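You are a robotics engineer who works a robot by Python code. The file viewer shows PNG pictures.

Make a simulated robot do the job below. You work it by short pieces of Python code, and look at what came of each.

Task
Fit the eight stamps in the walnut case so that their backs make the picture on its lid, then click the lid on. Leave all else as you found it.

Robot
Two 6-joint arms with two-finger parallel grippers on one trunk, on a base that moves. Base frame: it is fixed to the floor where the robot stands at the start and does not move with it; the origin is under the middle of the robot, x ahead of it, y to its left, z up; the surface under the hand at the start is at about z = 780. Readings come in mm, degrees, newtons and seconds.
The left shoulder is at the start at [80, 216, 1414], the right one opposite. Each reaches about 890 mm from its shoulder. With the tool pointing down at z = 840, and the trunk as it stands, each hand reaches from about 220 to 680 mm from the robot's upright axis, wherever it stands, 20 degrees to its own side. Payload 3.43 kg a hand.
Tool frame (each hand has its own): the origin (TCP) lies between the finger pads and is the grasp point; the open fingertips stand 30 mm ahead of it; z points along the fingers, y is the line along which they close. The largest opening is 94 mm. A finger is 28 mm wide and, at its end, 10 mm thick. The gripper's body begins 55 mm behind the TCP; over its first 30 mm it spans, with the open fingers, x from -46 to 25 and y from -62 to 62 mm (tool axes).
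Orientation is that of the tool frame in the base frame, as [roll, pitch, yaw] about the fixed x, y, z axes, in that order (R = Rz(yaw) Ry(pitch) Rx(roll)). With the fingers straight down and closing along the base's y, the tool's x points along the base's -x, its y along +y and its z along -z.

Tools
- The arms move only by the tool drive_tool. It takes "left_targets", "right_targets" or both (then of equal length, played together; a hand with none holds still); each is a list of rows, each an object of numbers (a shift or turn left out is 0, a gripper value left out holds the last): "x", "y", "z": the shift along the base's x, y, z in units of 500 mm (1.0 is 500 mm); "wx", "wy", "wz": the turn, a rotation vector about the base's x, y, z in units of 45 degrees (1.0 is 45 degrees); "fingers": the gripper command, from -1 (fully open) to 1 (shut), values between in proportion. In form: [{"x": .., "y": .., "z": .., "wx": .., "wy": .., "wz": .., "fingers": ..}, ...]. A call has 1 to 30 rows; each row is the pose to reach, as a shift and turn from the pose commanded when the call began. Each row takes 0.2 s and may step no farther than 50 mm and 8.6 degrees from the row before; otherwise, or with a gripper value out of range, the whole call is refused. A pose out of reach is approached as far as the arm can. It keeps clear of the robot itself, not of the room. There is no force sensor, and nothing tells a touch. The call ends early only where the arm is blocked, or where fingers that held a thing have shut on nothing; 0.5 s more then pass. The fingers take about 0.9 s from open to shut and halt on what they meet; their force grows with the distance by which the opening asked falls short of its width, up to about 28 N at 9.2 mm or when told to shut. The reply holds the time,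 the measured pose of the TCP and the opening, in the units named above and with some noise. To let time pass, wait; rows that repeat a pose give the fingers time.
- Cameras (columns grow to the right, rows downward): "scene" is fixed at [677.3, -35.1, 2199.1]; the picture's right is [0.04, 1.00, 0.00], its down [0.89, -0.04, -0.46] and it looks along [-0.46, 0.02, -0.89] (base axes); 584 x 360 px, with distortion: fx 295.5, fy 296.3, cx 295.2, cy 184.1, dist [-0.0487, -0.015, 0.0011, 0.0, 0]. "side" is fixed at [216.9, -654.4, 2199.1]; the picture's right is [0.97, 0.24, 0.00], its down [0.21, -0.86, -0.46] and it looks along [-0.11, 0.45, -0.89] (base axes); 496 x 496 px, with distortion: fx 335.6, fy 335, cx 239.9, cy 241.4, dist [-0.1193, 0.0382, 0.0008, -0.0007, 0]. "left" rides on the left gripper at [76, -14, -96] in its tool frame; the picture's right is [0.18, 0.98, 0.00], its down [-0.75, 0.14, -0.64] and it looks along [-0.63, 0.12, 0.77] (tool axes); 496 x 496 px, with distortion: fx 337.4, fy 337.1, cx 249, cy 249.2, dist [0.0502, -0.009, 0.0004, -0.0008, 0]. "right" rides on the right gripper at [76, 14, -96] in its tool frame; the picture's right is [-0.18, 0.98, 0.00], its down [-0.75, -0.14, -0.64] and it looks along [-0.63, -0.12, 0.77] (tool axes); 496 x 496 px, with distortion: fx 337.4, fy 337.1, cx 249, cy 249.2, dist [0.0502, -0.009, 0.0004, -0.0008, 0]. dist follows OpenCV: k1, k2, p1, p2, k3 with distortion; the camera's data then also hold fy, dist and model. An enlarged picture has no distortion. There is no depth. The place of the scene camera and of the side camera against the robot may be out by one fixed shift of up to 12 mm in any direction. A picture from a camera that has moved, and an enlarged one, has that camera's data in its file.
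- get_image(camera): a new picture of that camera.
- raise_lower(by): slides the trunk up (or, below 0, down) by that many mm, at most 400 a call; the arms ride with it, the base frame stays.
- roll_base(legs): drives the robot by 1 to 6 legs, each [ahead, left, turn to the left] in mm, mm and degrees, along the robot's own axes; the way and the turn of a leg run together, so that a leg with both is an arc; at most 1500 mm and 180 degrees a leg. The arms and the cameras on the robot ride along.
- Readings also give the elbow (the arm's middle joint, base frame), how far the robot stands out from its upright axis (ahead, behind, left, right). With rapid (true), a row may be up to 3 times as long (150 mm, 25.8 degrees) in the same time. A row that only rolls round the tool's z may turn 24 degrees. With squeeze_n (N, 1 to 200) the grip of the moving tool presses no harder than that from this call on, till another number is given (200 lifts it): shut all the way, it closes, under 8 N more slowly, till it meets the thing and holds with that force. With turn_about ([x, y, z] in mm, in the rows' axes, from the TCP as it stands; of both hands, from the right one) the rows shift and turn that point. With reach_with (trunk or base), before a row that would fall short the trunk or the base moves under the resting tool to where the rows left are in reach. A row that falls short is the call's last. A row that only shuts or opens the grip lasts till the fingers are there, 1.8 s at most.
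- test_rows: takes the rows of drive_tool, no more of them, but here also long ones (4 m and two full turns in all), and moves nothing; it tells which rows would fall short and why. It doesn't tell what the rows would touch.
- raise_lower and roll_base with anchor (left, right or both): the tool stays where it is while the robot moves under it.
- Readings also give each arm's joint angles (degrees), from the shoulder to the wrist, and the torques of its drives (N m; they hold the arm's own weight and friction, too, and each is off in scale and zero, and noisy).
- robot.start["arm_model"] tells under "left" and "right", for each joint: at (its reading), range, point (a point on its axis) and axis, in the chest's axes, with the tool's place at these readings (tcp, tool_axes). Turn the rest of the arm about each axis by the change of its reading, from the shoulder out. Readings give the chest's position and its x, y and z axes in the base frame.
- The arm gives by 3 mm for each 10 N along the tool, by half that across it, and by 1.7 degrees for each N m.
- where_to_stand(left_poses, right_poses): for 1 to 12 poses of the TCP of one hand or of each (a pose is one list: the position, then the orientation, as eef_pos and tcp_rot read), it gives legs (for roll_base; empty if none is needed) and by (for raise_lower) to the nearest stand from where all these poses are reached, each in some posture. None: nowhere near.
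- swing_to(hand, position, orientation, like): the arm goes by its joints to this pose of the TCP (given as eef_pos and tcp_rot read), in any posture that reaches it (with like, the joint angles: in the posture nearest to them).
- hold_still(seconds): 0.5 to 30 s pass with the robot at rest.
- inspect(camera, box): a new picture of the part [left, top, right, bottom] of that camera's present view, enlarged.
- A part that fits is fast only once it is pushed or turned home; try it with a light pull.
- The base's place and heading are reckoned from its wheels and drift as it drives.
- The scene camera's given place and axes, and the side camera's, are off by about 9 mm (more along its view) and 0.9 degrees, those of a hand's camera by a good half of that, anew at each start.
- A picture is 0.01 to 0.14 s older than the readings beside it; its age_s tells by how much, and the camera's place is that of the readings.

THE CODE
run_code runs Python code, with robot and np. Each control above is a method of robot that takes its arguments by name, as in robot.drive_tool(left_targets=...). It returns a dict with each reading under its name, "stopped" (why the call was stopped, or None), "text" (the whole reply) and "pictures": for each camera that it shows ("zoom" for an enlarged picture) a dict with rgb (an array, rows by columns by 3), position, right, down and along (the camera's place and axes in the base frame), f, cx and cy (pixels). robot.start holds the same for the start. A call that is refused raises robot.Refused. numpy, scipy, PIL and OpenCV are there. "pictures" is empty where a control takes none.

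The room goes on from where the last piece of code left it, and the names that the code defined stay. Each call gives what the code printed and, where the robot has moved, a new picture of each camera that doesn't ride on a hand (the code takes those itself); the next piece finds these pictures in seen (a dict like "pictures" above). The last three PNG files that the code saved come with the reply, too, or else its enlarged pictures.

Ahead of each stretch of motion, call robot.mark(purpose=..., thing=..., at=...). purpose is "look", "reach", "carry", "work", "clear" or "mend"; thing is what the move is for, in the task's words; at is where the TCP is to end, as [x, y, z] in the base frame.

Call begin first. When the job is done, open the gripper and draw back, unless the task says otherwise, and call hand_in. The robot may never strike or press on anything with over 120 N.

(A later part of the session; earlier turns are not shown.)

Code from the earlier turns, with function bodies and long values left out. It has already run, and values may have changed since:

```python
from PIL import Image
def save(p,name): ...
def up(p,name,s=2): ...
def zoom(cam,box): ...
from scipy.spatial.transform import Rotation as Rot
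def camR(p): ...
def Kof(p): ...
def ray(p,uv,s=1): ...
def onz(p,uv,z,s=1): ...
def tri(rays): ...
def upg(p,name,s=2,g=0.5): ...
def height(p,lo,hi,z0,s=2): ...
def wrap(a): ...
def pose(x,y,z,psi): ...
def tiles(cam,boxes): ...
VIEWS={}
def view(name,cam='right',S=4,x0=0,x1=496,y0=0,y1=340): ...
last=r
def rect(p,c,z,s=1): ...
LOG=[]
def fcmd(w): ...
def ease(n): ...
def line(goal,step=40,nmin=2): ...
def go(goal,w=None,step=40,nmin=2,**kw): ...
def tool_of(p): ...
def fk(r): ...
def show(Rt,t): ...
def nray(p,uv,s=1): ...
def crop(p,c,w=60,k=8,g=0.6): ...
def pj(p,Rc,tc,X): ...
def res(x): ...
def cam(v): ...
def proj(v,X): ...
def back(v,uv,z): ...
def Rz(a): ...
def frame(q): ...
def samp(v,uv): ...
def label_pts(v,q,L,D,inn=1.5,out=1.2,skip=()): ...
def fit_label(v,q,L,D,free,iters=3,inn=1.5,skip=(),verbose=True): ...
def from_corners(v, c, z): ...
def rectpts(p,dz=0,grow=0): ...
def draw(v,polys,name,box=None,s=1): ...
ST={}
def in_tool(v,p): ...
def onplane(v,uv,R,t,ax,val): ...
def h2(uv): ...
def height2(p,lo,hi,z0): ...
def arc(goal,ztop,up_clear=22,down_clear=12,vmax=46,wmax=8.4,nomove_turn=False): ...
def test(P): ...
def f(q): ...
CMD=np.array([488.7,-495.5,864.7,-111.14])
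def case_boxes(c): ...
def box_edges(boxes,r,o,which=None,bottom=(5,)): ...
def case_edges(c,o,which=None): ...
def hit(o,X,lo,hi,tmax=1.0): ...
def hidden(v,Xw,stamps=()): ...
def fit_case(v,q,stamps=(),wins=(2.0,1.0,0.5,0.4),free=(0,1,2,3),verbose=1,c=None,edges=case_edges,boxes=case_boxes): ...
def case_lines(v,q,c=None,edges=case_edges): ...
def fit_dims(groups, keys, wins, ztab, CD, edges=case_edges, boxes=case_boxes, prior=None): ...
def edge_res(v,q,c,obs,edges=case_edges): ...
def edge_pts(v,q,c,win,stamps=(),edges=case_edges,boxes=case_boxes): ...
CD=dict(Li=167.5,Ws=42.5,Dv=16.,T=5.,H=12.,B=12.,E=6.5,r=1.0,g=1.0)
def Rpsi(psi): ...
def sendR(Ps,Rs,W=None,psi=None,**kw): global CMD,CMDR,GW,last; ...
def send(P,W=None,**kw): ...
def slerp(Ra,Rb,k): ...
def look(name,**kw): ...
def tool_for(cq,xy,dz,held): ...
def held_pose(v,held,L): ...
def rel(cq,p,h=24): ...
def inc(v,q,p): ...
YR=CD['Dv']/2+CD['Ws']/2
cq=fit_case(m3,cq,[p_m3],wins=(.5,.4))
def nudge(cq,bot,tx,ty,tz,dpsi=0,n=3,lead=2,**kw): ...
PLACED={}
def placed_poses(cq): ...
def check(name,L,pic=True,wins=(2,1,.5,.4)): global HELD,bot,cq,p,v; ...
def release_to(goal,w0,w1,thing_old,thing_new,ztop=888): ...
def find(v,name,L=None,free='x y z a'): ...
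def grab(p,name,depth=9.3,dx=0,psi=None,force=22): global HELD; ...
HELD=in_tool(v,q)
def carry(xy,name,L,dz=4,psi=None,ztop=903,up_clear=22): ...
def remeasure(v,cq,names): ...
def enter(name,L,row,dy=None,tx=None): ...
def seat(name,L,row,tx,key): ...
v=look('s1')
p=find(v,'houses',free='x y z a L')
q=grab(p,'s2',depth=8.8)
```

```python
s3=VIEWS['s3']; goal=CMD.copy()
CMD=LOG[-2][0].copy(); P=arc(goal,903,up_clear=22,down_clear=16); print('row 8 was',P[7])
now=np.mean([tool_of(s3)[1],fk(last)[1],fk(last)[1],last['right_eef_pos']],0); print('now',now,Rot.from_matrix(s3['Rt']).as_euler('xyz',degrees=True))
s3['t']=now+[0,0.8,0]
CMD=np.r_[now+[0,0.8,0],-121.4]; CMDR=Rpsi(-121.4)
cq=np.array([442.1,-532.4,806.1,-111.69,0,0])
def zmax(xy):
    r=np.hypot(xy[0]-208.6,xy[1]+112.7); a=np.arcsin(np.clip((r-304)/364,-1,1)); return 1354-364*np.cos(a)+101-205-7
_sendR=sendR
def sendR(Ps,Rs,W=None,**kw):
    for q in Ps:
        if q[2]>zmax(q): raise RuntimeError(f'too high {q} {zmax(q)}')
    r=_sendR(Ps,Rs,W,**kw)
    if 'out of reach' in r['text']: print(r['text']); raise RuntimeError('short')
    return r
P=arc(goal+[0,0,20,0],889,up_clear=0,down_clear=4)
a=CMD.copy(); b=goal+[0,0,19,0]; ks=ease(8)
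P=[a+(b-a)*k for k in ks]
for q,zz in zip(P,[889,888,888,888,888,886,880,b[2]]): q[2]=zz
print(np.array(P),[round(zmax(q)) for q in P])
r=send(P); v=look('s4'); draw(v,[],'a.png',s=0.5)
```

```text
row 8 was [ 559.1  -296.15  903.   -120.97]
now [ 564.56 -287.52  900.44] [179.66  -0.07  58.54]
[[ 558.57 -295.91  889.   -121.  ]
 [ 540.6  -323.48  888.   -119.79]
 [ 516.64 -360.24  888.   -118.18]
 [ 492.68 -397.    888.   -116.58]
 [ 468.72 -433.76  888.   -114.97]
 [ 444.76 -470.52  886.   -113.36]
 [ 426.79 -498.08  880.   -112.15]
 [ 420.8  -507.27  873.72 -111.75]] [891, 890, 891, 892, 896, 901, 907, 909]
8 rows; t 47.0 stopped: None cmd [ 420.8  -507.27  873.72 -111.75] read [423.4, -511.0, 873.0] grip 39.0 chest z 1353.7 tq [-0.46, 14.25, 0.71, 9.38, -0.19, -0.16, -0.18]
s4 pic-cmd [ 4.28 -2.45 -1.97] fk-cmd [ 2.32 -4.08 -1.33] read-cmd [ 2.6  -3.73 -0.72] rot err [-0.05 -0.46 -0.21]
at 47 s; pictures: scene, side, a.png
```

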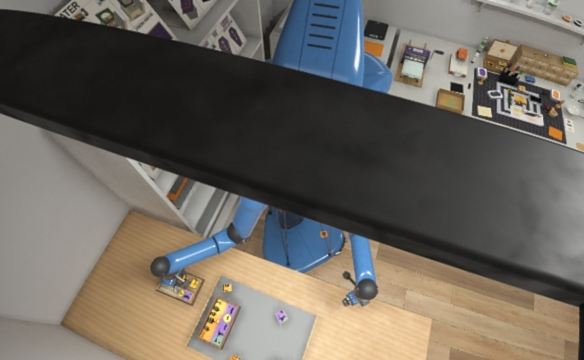

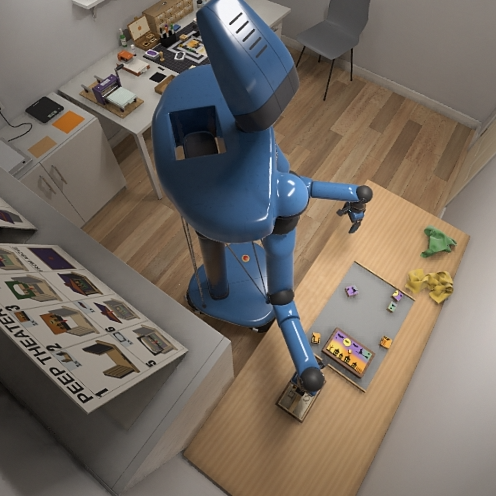

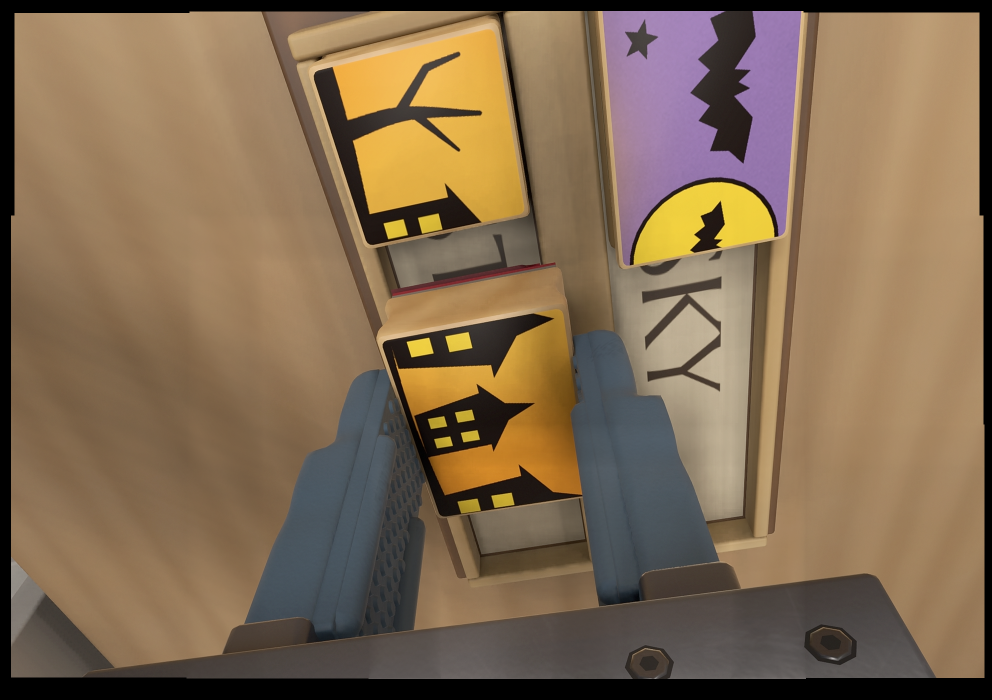

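```python
CMD[:3]+=[2.8,-3.5,-1.3]; CMDR=Rot.from_rotvec([0.06,-0.43,-0.3],degrees=True).as_matrix()@CMDR; CMD[3]-=0.3; v['t']=CMD[:3].copy()
p=fit_label(v,held_pose(v,HELD,50)[:6],50,38,'x y z a rx ry',inn=1.0); HELD=in_tool(v,p)
cq=fit_case(v,cq,[p]+placed_poses(cq)); bot=rel(cq,p); remeasure(v,cq,['tree'])
tg,Rt_,X1=tool_for(cq,(-45+3+26,-YR),24+2.5,HELD)
P,_=line(np.r_[tg,cq[3]-0.05],step=9)
send(P); check('s5',50)
```

```text
label [ 423.63 -511.2   850.79 -111.92    0.38    0.25   50.     38.  ] inl ['28/42', '41/42', '26/27', '57/57']
  in tool: pos [-0.43  0.01 21.63] grip depth 8.37 x-axis [-57.3    0.05   0.13] z-axis [ -0.13   0.07 -57.3 ]
case [ 442.33 -531.59  805.91 -111.72    0.      0.  ] inl 371/377 edges 13
  in case: top [-12.02 -24.92  44.87] bottom [-12.13 -24.76  20.87] ends -38.13 13.87 off-row 4.28 turn -0.20 tilt [0.38 0.25]
label [ 438.62 -461.11  817.58 -111.74    0.      0.     36.     38.  ] inl ['28/42', '42/42', '39/39', '39/39']
   tree [-64.1  -29.53  11.67] ends -83.10 -45.10 turn -0.02
4 rows; t 48.0 stopped: None cmd [ 421.41 -505.52  854.04 -111.77] read [419.8, -504.1, 853.8] grip 39.0 chest z 1353.7 tq [0.18, 14.02, 0.86, 8.99, -0.03, -0.07, -0.21]
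s5 pic-cmd [0.15 3.71 0.33] fk-cmd [-1.57  1.41  0.26] read-cmd [-1.61  1.42 -0.24] rot err [-0.03  0.08  0.27]
label [ 421.24 -505.93  832.42 -111.45   -0.09    0.09   50.     38.  ] inl ['28/42', '41/42', '26/27', '57/57']
  in tool: pos [-0.43  0.01 21.62] grip depth 8.38 x-axis [-57.3    0.06   0.15] z-axis [ -0.15   0.03 -57.3 ]
case [ 443.95 -532.19  806.02 -111.74    0.      0.  ] inl 276/330 edges 9
  in case: top [-15.97 -30.82  26.4 ] bottom [-16.01 -30.86   2.4 ] ends -42.01 9.99 off-row -1.82 turn 0.29 tilt [-0.09  0.09]
at 48 s; pictures: scene, side, a.png
```

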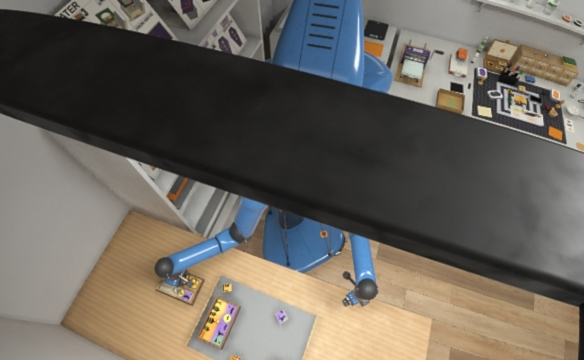

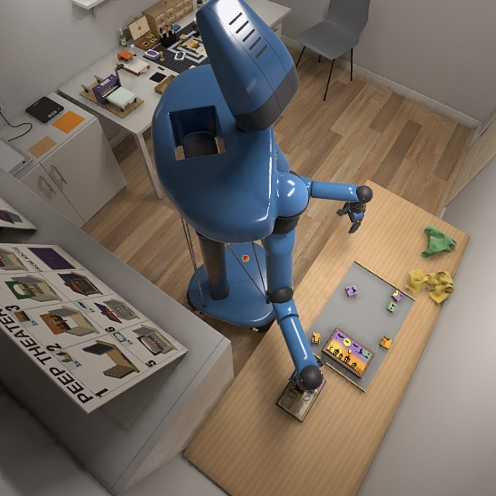

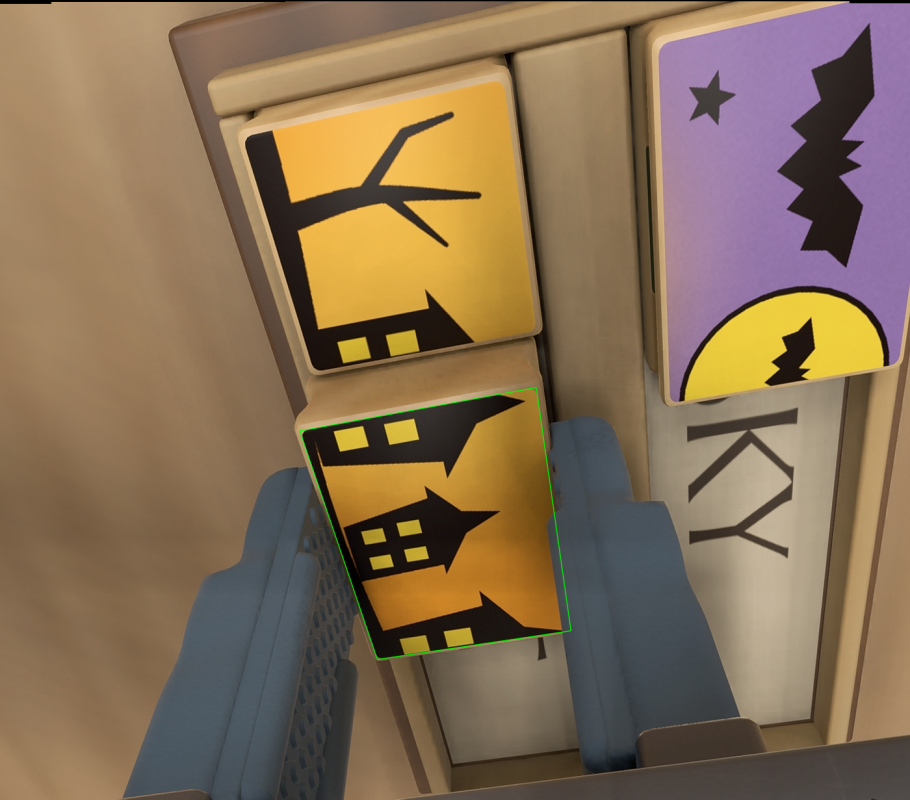

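```python
def centre(name,L,row,tx,tol=0.35,xtol=1.2):
    for i in range(3):
        off=bot[1]-row*YR; turn=wrap(p[3]-cq[3])
        if abs(off)+abs(np.radians(turn))*(L/2+1)<tol and abs(bot[0]-tx)<xtol: return True
        nudge(cq,bot,tx if abs(bot[0]-tx)>xtol/2 else bot[0],bot[1]-0.85*off,min(bot[2],1.8),dpsi=-0.8*turn if abs(turn)>0.15 else 0,n=2,lead=1); check(name+str(i),L)
    return abs(bot[1]-row*YR)<tol+0.1 and abs(bot[0]-tx)<xtol
if centre('s6',50,-1,-16.5) and enter('s7',50,-1,dy=-0.5*(bot[1]+YR)): seat('s8',50,-1,-45.1+26+0.1,'houses'); remeasure(v,cq,['tree'])
```

```text
2 rows; t 48.5 stopped: None cmd [ 422.85 -506.09  853.45 -112.01] read [421.9, -502.9, 854.4] grip 39.0 chest z 1353.7 tq [-0.01, 14.4, 0.85, 8.97, -0.08, -0.09, -0.19]
s60 pic-cmd [-0.81  3.53  0.81] fk-cmd [-2.04  1.83  1.08] read-cmd [-0.95  3.19  0.95] rot err [-0.05  0.11  0.52]
label [ 422.66 -506.52  831.82 -111.44   -0.14    0.05   50.     38.  ] inl ['28/42', '41/42', '26/27', '57/57']
  in tool: pos [-0.44  0.02 21.63] grip depth 8.37 x-axis [-57.3    0.05   0.14] z-axis [ -0.14   0.06 -57.3 ]
case [ 443.46 -534.57  804.88 -111.71    0.      0.  ] inl 293/314 edges 10
  in case: top [-18.37 -29.7   26.94] bottom [-18.39 -29.76   2.94] ends -44.39 7.61 off-row -0.72 turn 0.27 tilt [-0.14  0.05]
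2 rows; t 49.4 stopped: None cmd [ 422.71 -508.07  852.31 -112.23] read [420.1, -507.1, 854.3] grip 39.0 chest z 1353.7 tq [-0.21, 14.87, 0.95, 8.79, -0.15, -0.05, -0.21]
s61 pic-cmd [-1.1   1.96  1.02] fk-cmd [-2.54  1.65  1.31] read-cmd [-2.61  0.97  1.99] rot err [-0.    0.08  0.26]
label [ 422.54 -508.47  830.68 -111.91   -0.12    0.12   50.     38.  ] inl ['28/42', '41/42', '26/27', '57/57']
  in tool: pos [-0.43  0.02 21.62] grip depth 8.38 x-axis [-57.3    0.06   0.15] z-axis [ -0.15   0.05 -57.3 ]
case [ 444.02 -533.77  804.44 -111.68    0.      0.  ] inl 312/332 edges 10
  in case: top [-15.58 -29.3   26.24] bottom [-15.62 -29.35   2.24] ends -41.62 10.38 off-row -0.31 turn -0.23 tilt [-0.12  0.12]
2 rows; t 50.0 stopped: None cmd [ 423.28 -507.35  851.87 -112.04] read [421.1, -505.3, 853.3] grip 39.0 chest z 1353.7 tq [-0.08, 14.14, 0.99, 9.41, -0.06, -0.1, -0.18]
s62 pic-cmd [-0.81  4.2   2.46] fk-cmd [-1.79  1.94  1.46] read-cmd [-2.18  2.05  1.43] rot err [-0.05  0.09  0.02]
label [ 423.1  -507.78  830.24 -111.96   -0.11    0.06   50.     38.  ] inl ['28/42', '41/42', '26/27', '57/57']
  in tool: pos [-0.43  0.01 21.63] grip depth 8.37 x-axis [-57.3    0.05   0.14] z-axis [ -0.14   0.05 -57.3 ]
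case [ 443.37 -534.39  804.72 -111.74    0.      0.  ] inl 294/319 edges 10
  in case: top [-17.21 -28.69  25.52] bottom [-17.24 -28.73   1.52] ends -43.24 8.76 off-row 0.31 turn -0.23 tilt [-0.11  0.06]
2 rows; t 50.6 stopped: None cmd [ 423.14 -507.3   847.15 -112.04] read [422.4, -505.3, 848.8] grip 39.0 chest z 1353.7 tq [-0.11, 13.81, 0.75, 9.52, -0.14, -0.07, -0.2]
s7 pic-cmd [0.62 3.51 1.36] fk-cmd [-0.68  1.63  1.75] read-cmd [-0.74  2.    1.65] rot err [-0.05  0.09  0.08]
label [ 422.96 -507.72  825.53 -111.9    -0.12    0.07   50.     38.  ] inl ['28/42', '41/42', '26/27', '57/57']
  in tool: pos [-0.43  0.02 21.62] grip depth 8.38 x-axis [-57.3    0.05   0.15] z-axis [ -0.15   0.06 -57.3 ]
case [ 442.83 -534.01  804.79 -111.69    0.      0.  ] inl 269/305 edges 10
  in case: top [-17.09 -28.17  20.74] bottom [-17.12 -28.22  -3.26] ends -43.12 8.88 off-row 0.82 turn -0.22 tilt [-0.12  0.07]
entered
3 rows; t 51.5 stopped: None cmd [ 423.08 -505.25  839.01 -112.04] read [421.2, -502.0, 840.5] grip 39.0 chest z 1353.7 tq [-0.64, 13.3, 0.83, 8.12, 0.35, -0.53, -0.14]
s8 pic-cmd [-0.07  3.05  2.19] fk-cmd [-1.49  1.55  1.16] read-cmd [-1.88  3.25  1.49] rot err [-0.13  0.14  0.15]
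label [ 422.87 -505.71  817.36 -111.85   -0.19   -0.04   50.     38.  ] inl ['28/42', '41/42', '26/27', '57/57']
  in tool: pos [-0.44  0.01 21.65] grip depth 8.35 x-axis [-57.3    0.04   0.14] z-axis [ -0.14   0.1  -57.3 ]
case [ 443.39 -534.21  805.01 -111.71    0.      0.  ] inl 263/267 edges 10
  in case: top [-18.88 -29.6   12.35] bottom [-18.87 -29.68 -11.65] ends -44.87 7.13 off-row -0.64 turn -0.14 tilt [-0.19 -0.04]
label [ 439.7  -463.75  816.86 -111.81    0.      0.     36.     38.  ] inl ['28/42', '42/42', '39/39', '39/39']
   tree [-64.1  -29.49  11.85] ends -83.10 -45.10 turn -0.10
at 52 s; pictures: scene, side, a.png
```

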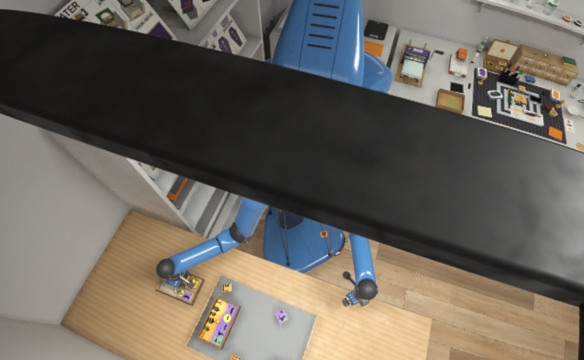

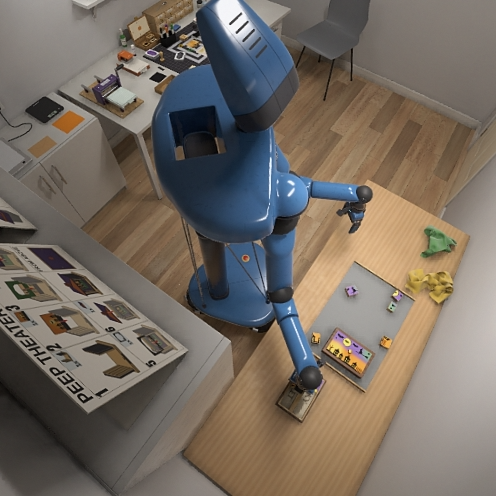

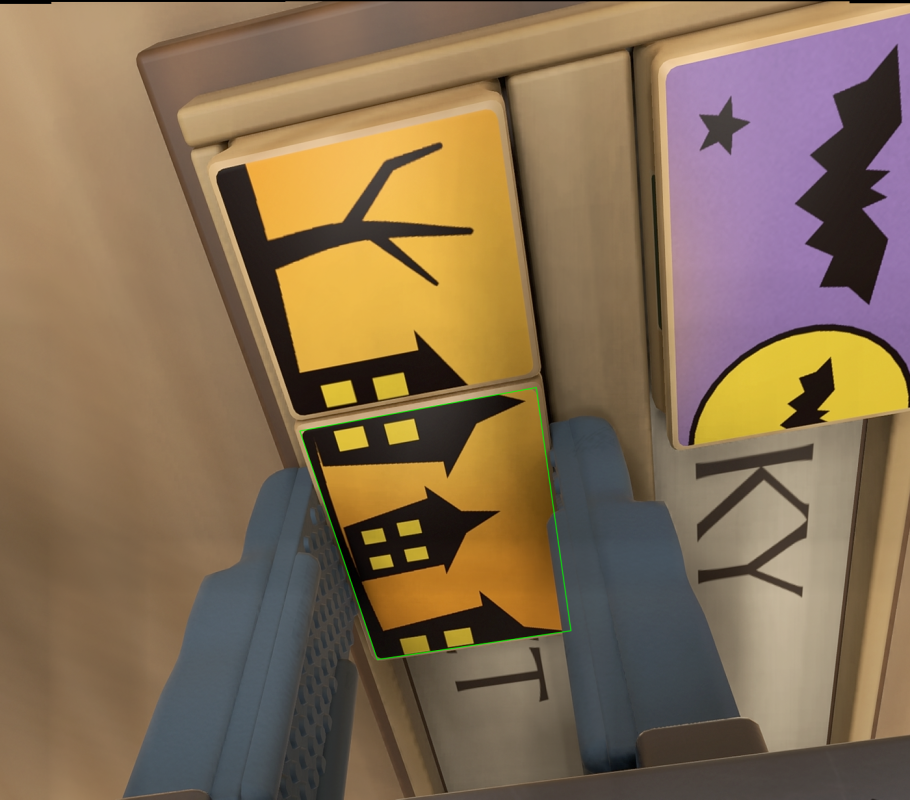

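```python
CMD[:3]+=[-1.3,1.9,1.2]; CQ0=np.array([442.1,-532.3,806.0,-111.7,0,0])
q=ST['h2']
release_to([q[0],q[1],856,q[3]],46,54,'stamp with the three houses','stamp with the two half houses',ztop=874)
v=look('u1'); p=find(v,'h2',free='x y z a L'); in_tool(v,p)
draw(v,[(rectpts(p),(0,255,0))],'a.png',s=0.5)
```

```text
1 rows; t 52.6 stopped: None cmd [ 421.78 -503.35  840.21 -112.04] read [421.0, -501.6, 840.6] grip 45.9 chest z 1353.7 tq [-0.42, 14.44, 0.86, 8.65, -0.15, -0.12, -0.18]
18 rows; t 56.5 stopped: None cmd [ 464.5 -309.5  856.     2.3] read [463.3, -308.2, 855.4] grip 54.2 chest z 1353.7 tq [-0.17, 7.87, 0.68, 9.21, -0.23, -0.1, -0.18]
u1 pic-cmd [-2.01  2.38  0.19] fk-cmd [-2.18  1.54  0.42] read-cmd [-1.2  1.3 -0.6] rot err [ 0.13 -0.21  0.38]
h2 label [ 465.77 -312.67  811.5     2.68    0.      0.     29.98   38.  ] inl ['41/42', '40/42', '32/32', '32/32']
  in tool: pos [-0.96 -3.32 44.5 ] grip depth -14.50 x-axis [-57.3    0.     0.22] z-axis [ -0.22   0.12 -57.3 ]
at 57 s; pictures: scene, side, a.png
```

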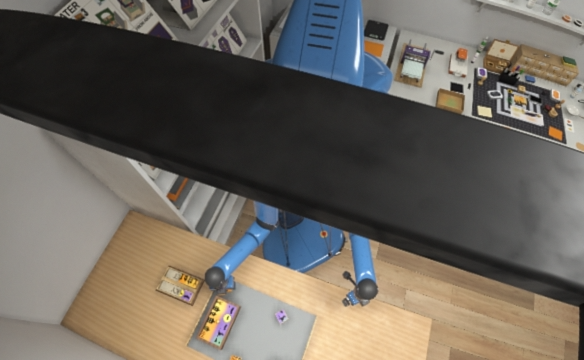

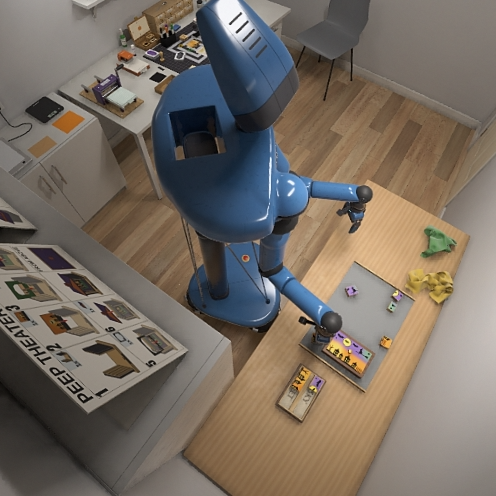

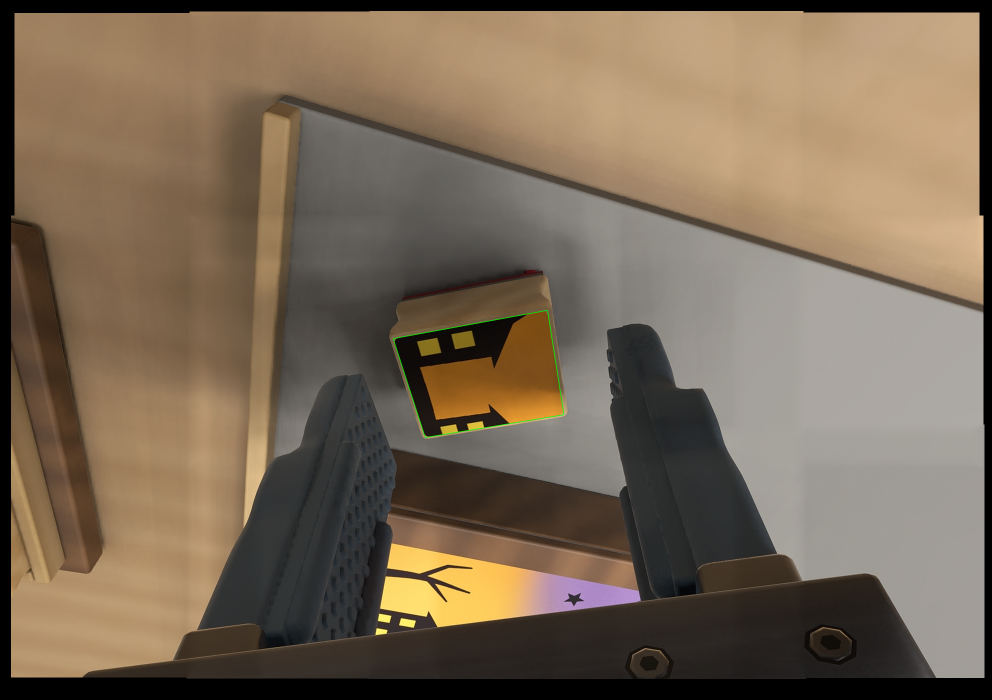

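```python
p[6]=30; q=grab(p,'u2',depth=9,dx=1.0,psi=p[3]-0.3)
robot.mark(purpose='carry',thing='stamp with the two half houses',at=[406,-544,839])
cq=CQ0.copy(); cq[3]-=0.15
carry((7.1+3.5+16,-YR),'u3',30,dz=2.5,ztop=877,up_clear=20)
remeasure(v,cq,['houses'])
```

```text
3 rows; t 58.2 stopped: None cmd [ 466.77 -312.62  832.5     2.38] read [467.5, -308.9, 832.1] grip 39.4 chest z 1353.7 tq [-0.08, 8.44, 0.95, 8.61, -0.1, -0.14, -0.2]
u2 pic-cmd [0.05 3.81 0.89] fk-cmd [-0.8   1.14  0.92] read-cmd [ 0.73  3.72 -0.4 ] rot err [ 0.05 -0.18  0.17]
_ label [ 464.77 -312.73  811.34    2.79    0.      0.     30.     38.  ] inl ['41/42', '41/42', '4/4', '32/32']
label [ 464.72 -312.68  811.41    2.6    -0.3     0.03   30.     38.  ] inl ['41/42', '40/42', '4/4', '32/32']
  in tool: pos [ 2.12  0.02 21.08] grip depth 8.92 x-axis [-57.3    0.04   0.21] z-axis [ -0.21   0.34 -57.3 ]
19 rows; t 62.3 stopped: None cmd [ 404.35 -548.02  853.59 -111.89] read [403.2, -548.0, 852.4] grip 38.9 chest z 1353.7 tq [0.0, 15.15, 0.84, 9.2, -0.06, -0.08, -0.24]
u3 pic-cmd [-0.41  1.51 -1.39] fk-cmd [-0.5   0.08 -0.86] read-cmd [-1.15  0.02 -1.19] rot err [-0.27  0.02  0.47]
label [ 405.13 -546.15  832.5  -111.49   -0.4    -0.03   30.     38.  ] inl ['41/42', '40/42', '16/17', '32/32']
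  in tool: pos [ 2.12  0.   21.08] grip depth 8.92 x-axis [-57.3   -0.06   0.22] z-axis [ -0.22   0.48 -57.3 ]
case [ 442.44 -531.97  807.02 -111.74    0.      0.  ] inl 322/338 edges 13
  in case: top [ 26.99 -29.41  25.49] bottom [ 27.   -29.57   1.49] ends 11.00 43.00 off-row -0.53 turn 0.25 tilt [-0.4  -0.03]
label [ 422.08 -503.31  818.93 -111.81    0.      0.     50.     38.  ] inl ['28/42', '36/36', '57/57', '57/57']
   houses [-19.08 -29.52  11.92] ends -45.08 6.92 turn -0.07
at 62 s; pictures: scene, side, a.png
```

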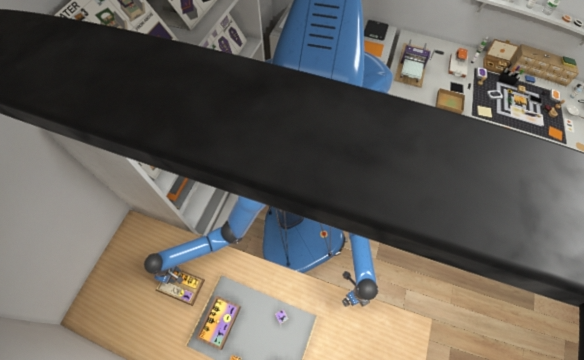

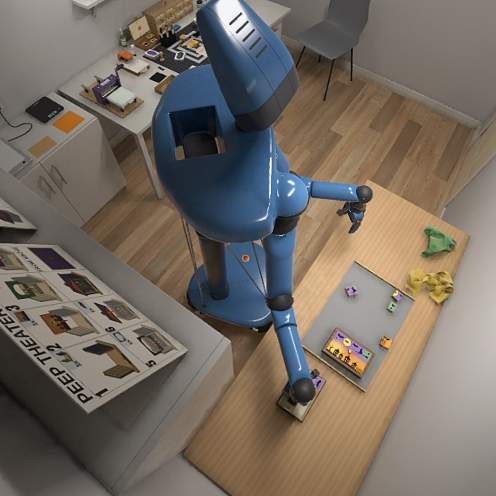

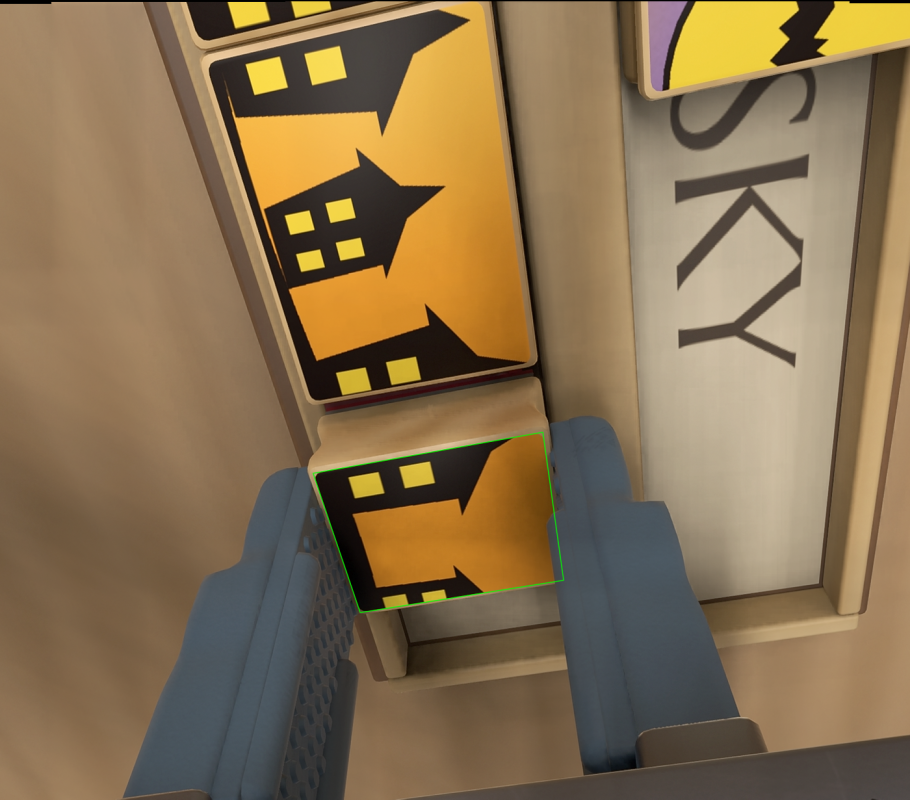

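```python
def seat(name,L,row,tx,key,gain=0.4):
    nudge(cq,bot,tx,bot[1]+gain*(row*YR-bot[1]),-11.3,n=3,lead=3); check(name,L); PLACED[key]=np.array([bot[0],bot[1],12.0,wrap(p[3]-cq[3]),float(L)])
if enter('u4',30,-1,dy=0.15,tx=26): seat('u5',30,-1,6.92+16+0.1,'h2'); remeasure(v,cq,['houses'])
```

```text
2 rows; t 63.0 stopped: None cmd [ 404.86 -547.15  848.9  -111.89] read [403.3, -546.0, 848.2] grip 38.9 chest z 1353.7 tq [-0.31, 15.34, 0.76, 9.28, -0.15, -0.05, -0.21]
u4 pic-cmd [-0.07  1.97 -1.56] fk-cmd [-0.74  0.55 -0.4 ] read-cmd [-1.56  1.15 -0.7 ] rot err [-0.24  0.01  0.54]
label [ 405.64 -545.27  827.79 -111.42   -0.39   -0.     30.     38.  ] inl ['41/42', '40/42', '16/17', '32/32']
  in tool: pos [ 2.11  0.01 21.1 ] grip depth 8.90 x-axis [-57.3   -0.06   0.22] z-axis [ -0.22   0.48 -57.3 ]
case [ 442.55 -532.88  806.78 -111.72    0.      0.  ] inl 326/343 edges 14
  in case: top [ 25.18 -29.71  21.02] bottom [ 25.18 -29.87  -2.98] ends 9.18 41.18 off-row -0.83 turn 0.31 tilt [-0.39 -0.  ]
entered
3 rows; t 63.9 stopped: None cmd [ 405.97 -545.26  840.58 -111.89] read [404.7, -545.4, 839.6] grip 38.9 chest z 1353.7 tq [-0.31, 14.66, 0.86, 9.06, -0.11, -0.25, -0.2]
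u5 pic-cmd [-0.13  2.26 -0.66] fk-cmd [-1.08  1.11 -0.96] read-cmd [-1.27 -0.14 -0.98] rot err [-0.29  0.05  0.51]
label [ 406.74 -543.38  819.52 -111.42   -0.37   -0.03   30.     38.  ] inl ['41/42', '40/42', '16/17', '32/32']
  in tool: pos [ 2.13  0.01 21.06] grip depth 8.94 x-axis [-57.3   -0.03   0.25] z-axis [ -0.25   0.43 -57.3 ]
case [ 442.76 -532.72  806.34 -111.74    0.      0.  ] inl 321/339 edges 14
  in case: top [ 23.24 -29.51  13.18] bottom [ 23.26 -29.66 -10.82] ends 7.26 39.26 off-row -0.62 turn 0.32 tilt [-0.37 -0.03]
label [ 422.51 -503.97  818.34 -111.67    0.      0.     50.     38.  ] inl ['28/42', '41/42', '57/57', '57/57']
   houses [-19.2  -29.46  12.  ] ends -45.20 6.80 turn 0.07
at 64 s; pictures: scene, side, a.png
```

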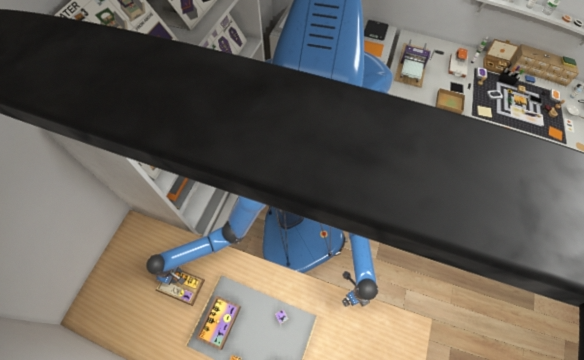

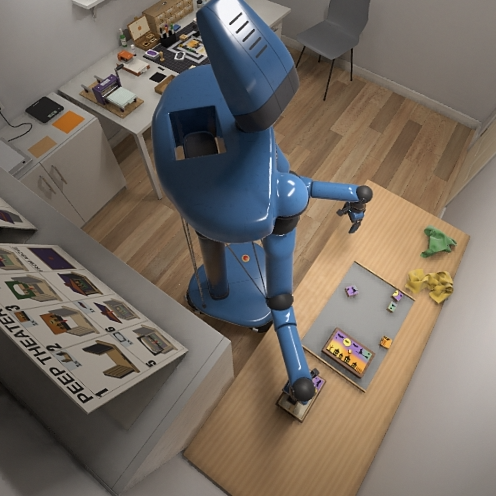

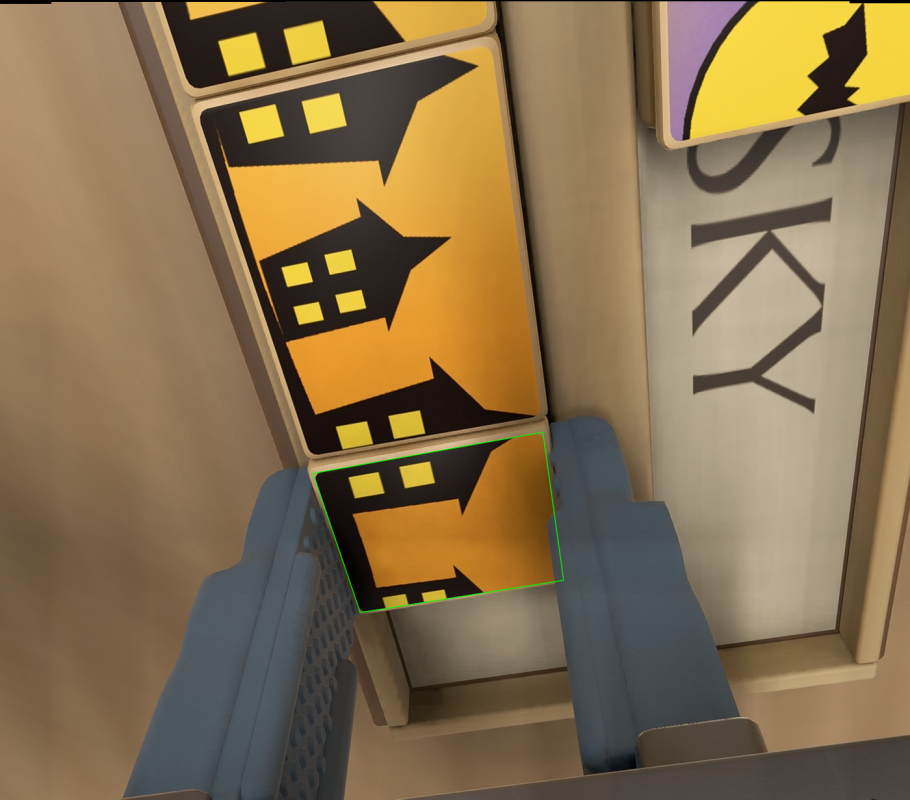

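```python
CMDR=Rz(0.35)@CMDR; CMD[3]+=0.35
q=ST['fence']
release_to([q[0]+0.5,q[1],857,q[3]],46,54,'stamp with the two half houses','stamp with the fence',ztop=890)
v=look('f1'); p=find(v,'fence',L=40); in_tool(v,p)
draw(v,[(rectpts(p),(0,255,0))],'a.png',s=0.5)
```

```text
1 rows; t 64.8 stopped: None cmd [ 405.97 -545.26  840.58 -111.54] read [405.0, -545.3, 839.7] grip 46.1 chest z 1353.7 tq [0.09, 15.88, 0.82, 8.8, -0.13, -0.12, -0.21]
15 rows; t 68.3 stopped: None cmd [ 757.25 -262.59  857.   -107.82] read [757.1, -262.5, 857.5] grip 53.9 chest z 1353.7 tq [-0.09, 20.54, 0.71, 8.54, -0.06, -0.05, -0.19]
f1 pic-cmd [0.31 0.1  0.24] fk-cmd [-0.42 -1.01  0.44] read-cmd [-0.15  0.09  0.5 ] rot err [0.   0.04 0.05]
fence label [ 757.   -263.12  811.36 -107.81    0.      0.     40.     38.  ] inl ['42/42', '41/42', '44/44', '44/44']
  in tool: pos [-0.57 -0.04 45.64] grip depth -15.64 x-axis [-57.3   -0.04   0.01] z-axis [ -0.01  -0.04 -57.3 ]
at 68 s; pictures: scene, side, a.png
```

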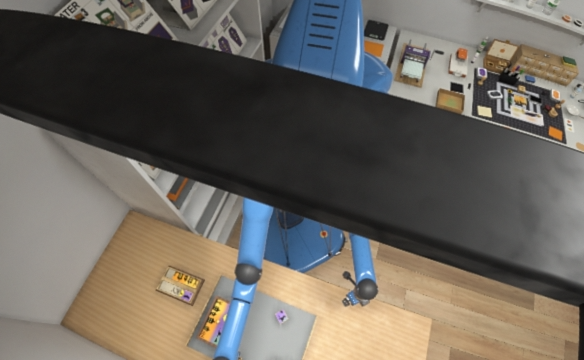

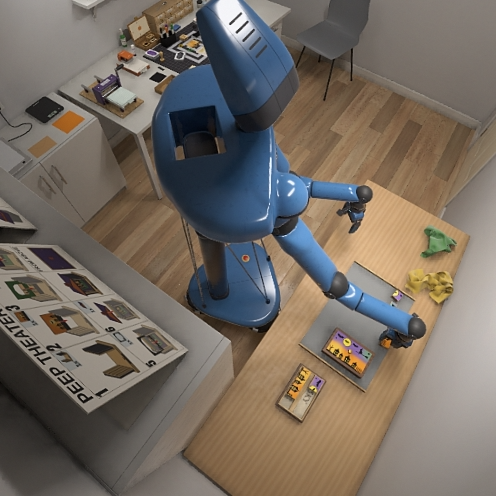

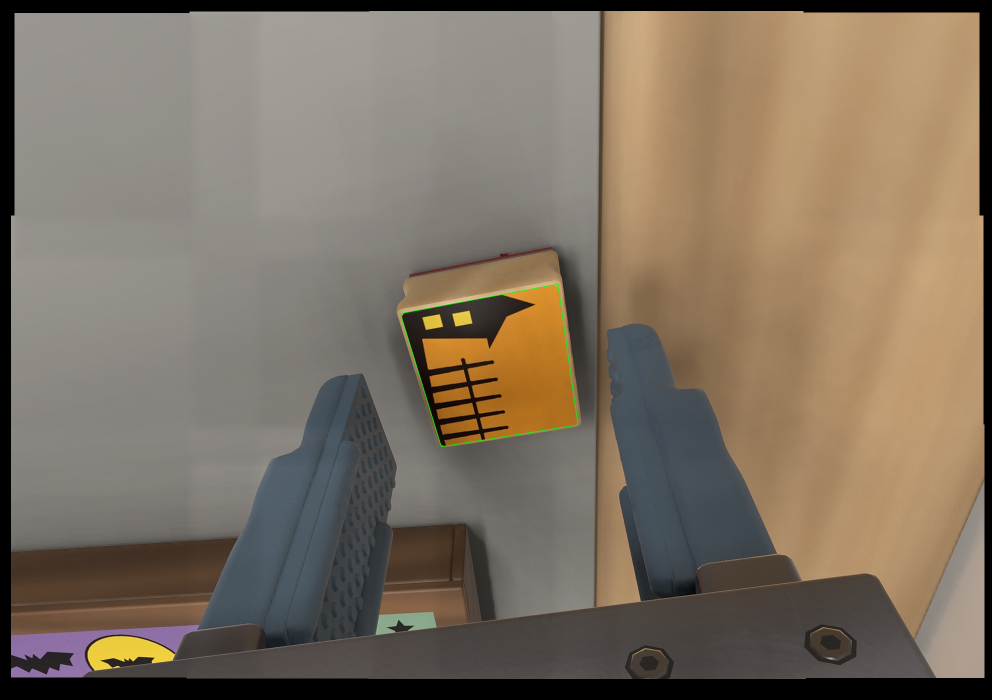

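```python
q=grab(p,'f2',depth=9)
robot.mark(purpose='carry',thing='stamp with the fence',at=[393,-578,839])
cq=np.array([442.5,-532.4,806.5,-111.73,0,0])
carry((39.3+2.6+21,-YR),'f3',40,dz=3,ztop=897)
remeasure(v,cq,['h2'])
```

```text
3 rows; t 70.0 stopped: None cmd [ 757.   -263.12  832.36 -107.81] read [756.0, -263.8, 833.7] grip 39.2 chest z 1353.7 tq [-0.27, 19.41, 0.85, 8.9, -0.11, -0.05, -0.19]
f2 pic-cmd [0.87 1.17 0.24] fk-cmd [-1.31 -0.22  0.2 ] read-cmd [-1.   -0.68  1.34] rot err [0.04 0.03 0.  ]
_ label [ 757.11 -262.87  811.93 -107.27    0.      0.     40.     38.  ] inl ['42/42', '41/42', '20/21', '44/44']
label [ 757.07 -262.95  811.79 -107.35   -0.21   -0.12   40.     38.  ] inl ['42/42', '41/42', '20/21', '44/44']
  in tool: pos [ 0.18  0.02 20.57] grip depth 9.43 x-axis [-57.3    0.46  -0.15] z-axis [  0.15   0.17 -57.3 ]
16 rows; t 73.5 stopped: None cmd [ 392.07 -580.26  854.07 -112.19] read [393.5, -579.1, 855.1] grip 39.2 chest z 1353.7 tq [-0.27, 16.79, 0.79, 9.43, -0.12, -0.08, -0.17]
f3 pic-cmd [1.05 2.06 0.44] fk-cmd [-0.12 -0.03 -0.07] read-cmd [1.43 1.16 1.03] rot err [-0.41 -0.15  0.02]
label [ 392.18 -580.3   833.44 -111.76    0.1    -0.45   40.     38.  ] inl ['42/42', '40/42', '20/21', '44/44']
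  in tool: pos [ 0.13  0.01 20.63] grip depth 9.37 x-axis [-57.3    0.41  -0.12] z-axis [  0.12   0.19 -57.3 ]
case [ 442.28 -536.13  801.14 -111.75    0.      0.  ] inl 104/217 edges 9
  in case: top [ 59.58 -30.17  32.3 ] bottom [ 59.77 -30.13   8.3 ] ends 38.77 80.77 off-row -1.09 turn -0.01 tilt [ 0.1  -0.45]
label [ 405.55 -546.29  809.51 -111.43    0.      0.     30.     38.  ] inl ['42/42', '9/19', '24/32', '0/0']
   h2 [ 23.04 -30.36   8.38] ends 7.04 39.04 turn 0.32
at 74 s; pictures: scene, side, a.png
```

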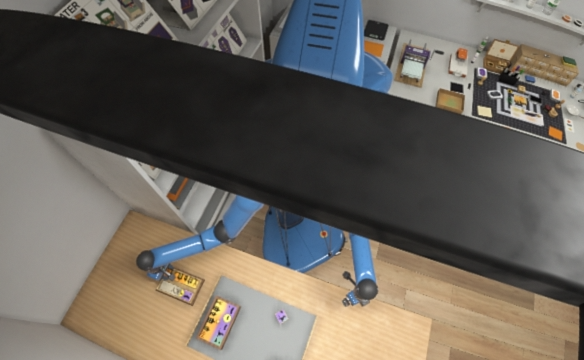

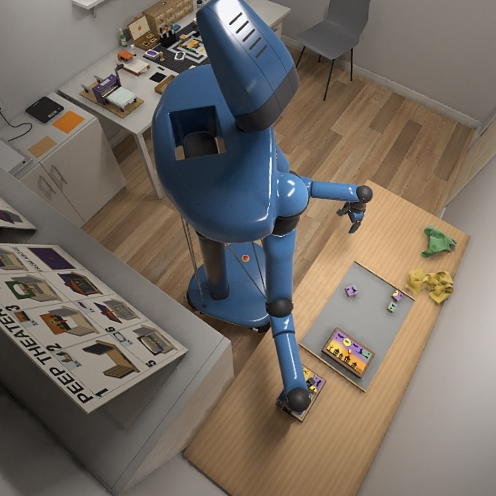

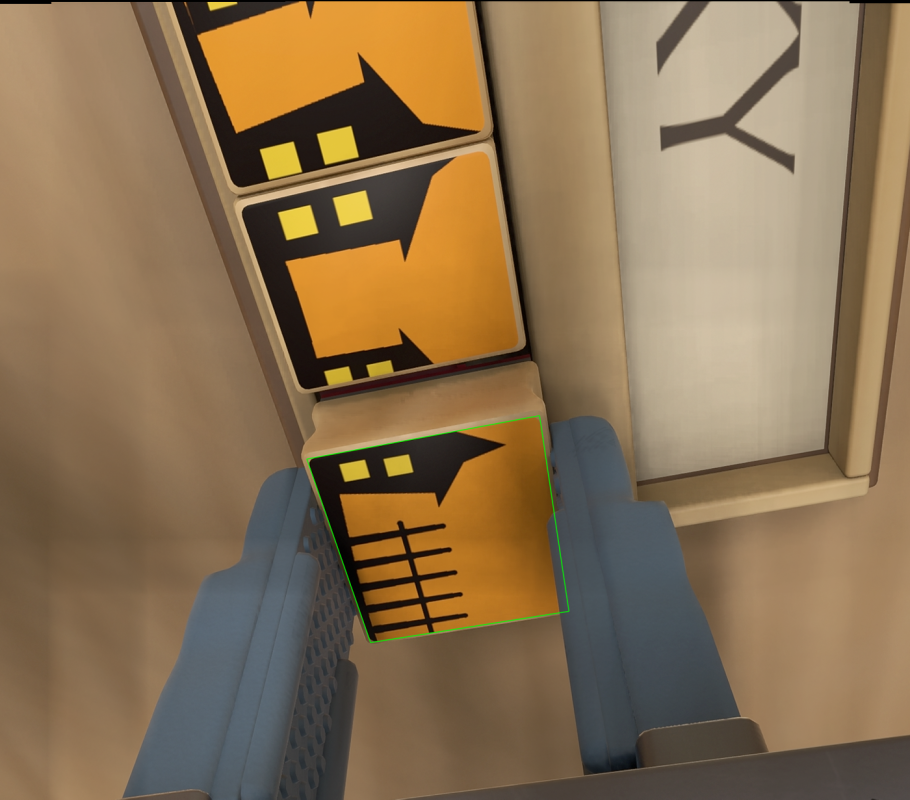

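```python
def score_case(v,q,stamps):
    rr=edge_res(v,q,CD,edge_pts(v,q,CD,0.4,stamps)); return (np.abs(np.concatenate(list(rr.values())))<0.15).sum()
def best_case(v,q,stamps_held):
    best=None
    for d in [(0,0,0),(1,1,0),(-1,1,0),(1,-1,0),(-1,-1,0),(0,0,-1.5),(0,0,1.5)]:
        try:
            q1=q.copy(); q1[:3]+=d; st=stamps_held+placed_poses(q1)
            q1=fit_case(v,q1,st,wins=(1.2,0.7,.4),verbose=0); s_=score_case(v,q1,st)
        except Exception: continue
        if best is None or s_>best[0]: best=(s_,q1)
    return fit_case(v,best[1],stamps_held+placed_poses(best[1]),wins=(.4,))
def check(name,L,pic=True,wins=None):
    global HELD,cq,p,bot,v
    v=look(name); p=held_pose(v,HELD,L); p=fit_label(v,p[:6],L,38,'x y z a rx ry',inn=1.0); HELD=in_tool(v,p)
    cq=best_case(v,cq,[p]); bot=rel(cq,p)
    draw(v,[(rectpts(p),(0,255,0))],'a.png',box=(300,20,1700,1250),s=0.55)
cq=best_case(v,np.array([442.5,-532.4,806.5,-111.73,0,0]),[p]); bot=rel(cq,p); remeasure(v,cq,['h2'])
draw(v,case_lines(v,cq),'a.png',box=(300,20,1700,1050),s=0.6)
```

```text
case [ 441.72 -532.26  805.97 -111.75    0.      0.  ] inl 232/261 edges 10
  in case: top [ 62.98 -28.21  27.47] bottom [ 63.17 -28.16   3.47] ends 42.17 84.17 off-row 0.88 turn -0.00 tilt [ 0.1  -0.45]
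label [ 405.69 -542.63  817.78 -111.44    0.      0.     30.     38.  ] inl ['41/42', '40/42', '32/32', '32/32']
   h2 [ 22.99 -29.63  11.81] ends 6.99 38.99 turn 0.31
at 74 s; pictures: a.png
```

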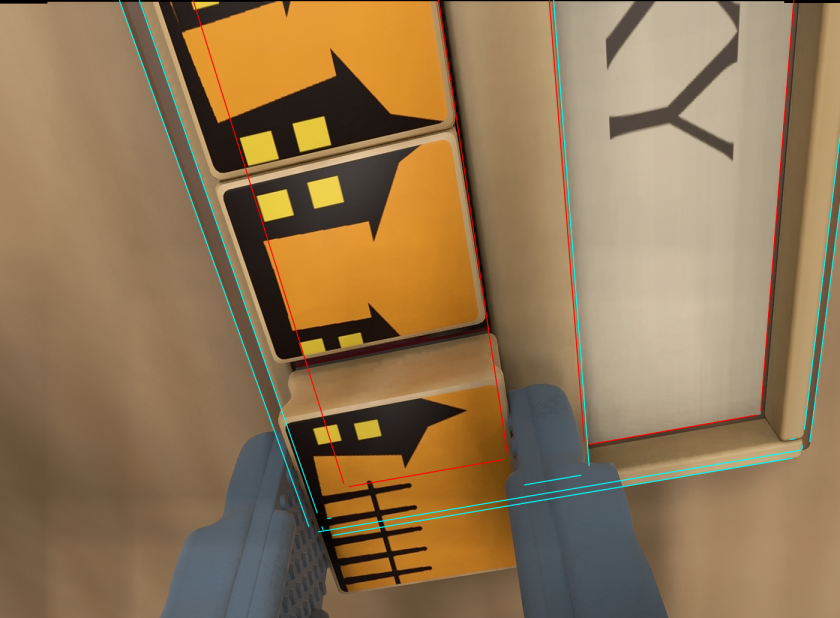

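```python
nudge(cq,bot,61.0,-YR+0.15,1.6,n=2,lead=1); check('f4',40)
if abs(bot[1]+YR)<0.6 and 60<bot[0]<61.9:
    if enter('f5',40,-1,dy=-0.5*(bot[1]+YR),tx=(bot[0]+61)/2): seat('f6',40,-1,60.6,'fence'); remeasure(v,cq,['h2'])
```

```text
2 rows; t 74.1 stopped: None cmd [ 392.2  -577.98  852.19 -112.19] read [391.7, -576.9, 853.0] grip 39.2 chest z 1353.7 tq [-0.16, 16.68, 0.72, 9.03, -0.1, -0.05, -0.2]
f4 pic-cmd [0.98 2.18 0.6 ] fk-cmd [0.59 0.13 1.18] read-cmd [-0.5   1.08  0.81] rot err [-0.45 -0.13 -0.03]
label [ 392.31 -578.02  831.57 -111.81    0.11   -0.48   40.     38.  ] inl ['42/42', '40/42', '20/21', '44/44']
  in tool: pos [ 0.14  0.01 20.62] grip depth 9.38 x-axis [-57.3    0.41  -0.11] z-axis [  0.12   0.18 -57.3 ]
case [ 441.41 -532.97  805.25 -111.82    0.      0.  ] inl 234/258 edges 10
  in case: top [ 60.07 -28.83  26.32] bottom [ 60.27 -28.79   2.32] ends 39.27 81.27 off-row 0.25 turn 0.02 tilt [ 0.11 -0.48]
2 rows; t 74.8 stopped: None cmd [ 391.95 -578.27  846.67 -112.19] read [392.1, -577.7, 847.7] grip 39.2 chest z 1353.7 tq [0.07, 17.0, 0.82, 9.39, -0.09, -0.03, -0.23]
f5 pic-cmd [0.11 0.21 1.01] fk-cmd [ 0.28 -0.56  0.81] read-cmd [0.15 0.57 1.03] rot err [-0.35 -0.11  0.04]
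label [ 392.05 -578.27  826.07 -111.73    0.05   -0.38   40.     38.  ] inl ['42/42', '40/42', '20/21', '44/44']
  in tool: pos [ 0.14  0.01 20.6 ] grip depth 9.40 x-axis [-57.3    0.42  -0.09] z-axis [  0.09   0.18 -57.3 ]
case [ 441.75 -532.24  805.83 -111.75    0.      0.  ] inl 229/255 edges 10
  in case: top [ 61.17 -29.1   20.24] bottom [ 61.33 -29.08  -3.76] ends 40.33 82.33 off-row -0.04 turn 0.02 tilt [ 0.05 -0.38]
entered
3 rows; t 75.8 stopped: None cmd [ 392.23 -577.6   839.13 -112.19] read [391.3, -578.4, 840.3] grip 39.2 chest z 1353.7 tq [0.24, 15.46, 0.91, 8.56, -0.41, -0.46, -0.22]
f6 pic-cmd [-0.07  1.33  2.05] fk-cmd [-0.88  0.08  1.93] read-cmd [-0.93 -0.8   1.17] rot err [-0.39 -0.33 -0.01]
label [ 392.4  -577.64  818.48 -111.82    0.23   -0.39   40.     38.  ] inl ['42/42', '40/42', '20/21', '44/44']
  in tool: pos [ 0.11  0.01 20.66] grip depth 9.34 x-axis [-57.3    0.38  -0.15] z-axis [  0.15   0.22 -57.3 ]
case [ 442.65 -532.37  804.39 -111.8     0.      0.  ] inl 237/253 edges 10
  in case: top [ 60.69 -29.83  14.08] bottom [ 60.86 -29.74  -9.92] ends 39.86 81.86 off-row -0.70 turn -0.02 tilt [ 0.23 -0.39]
label [ 406.5  -542.87  816.19 -111.62    0.      0.     30.     38.  ] inl ['41/42', '40/42', '32/32', '32/32']
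   h2 [ 23.17 -29.66  11.8 ] ends 7.17 39.17 turn 0.19
at 76 s; pictures: scene, side, a.png
```

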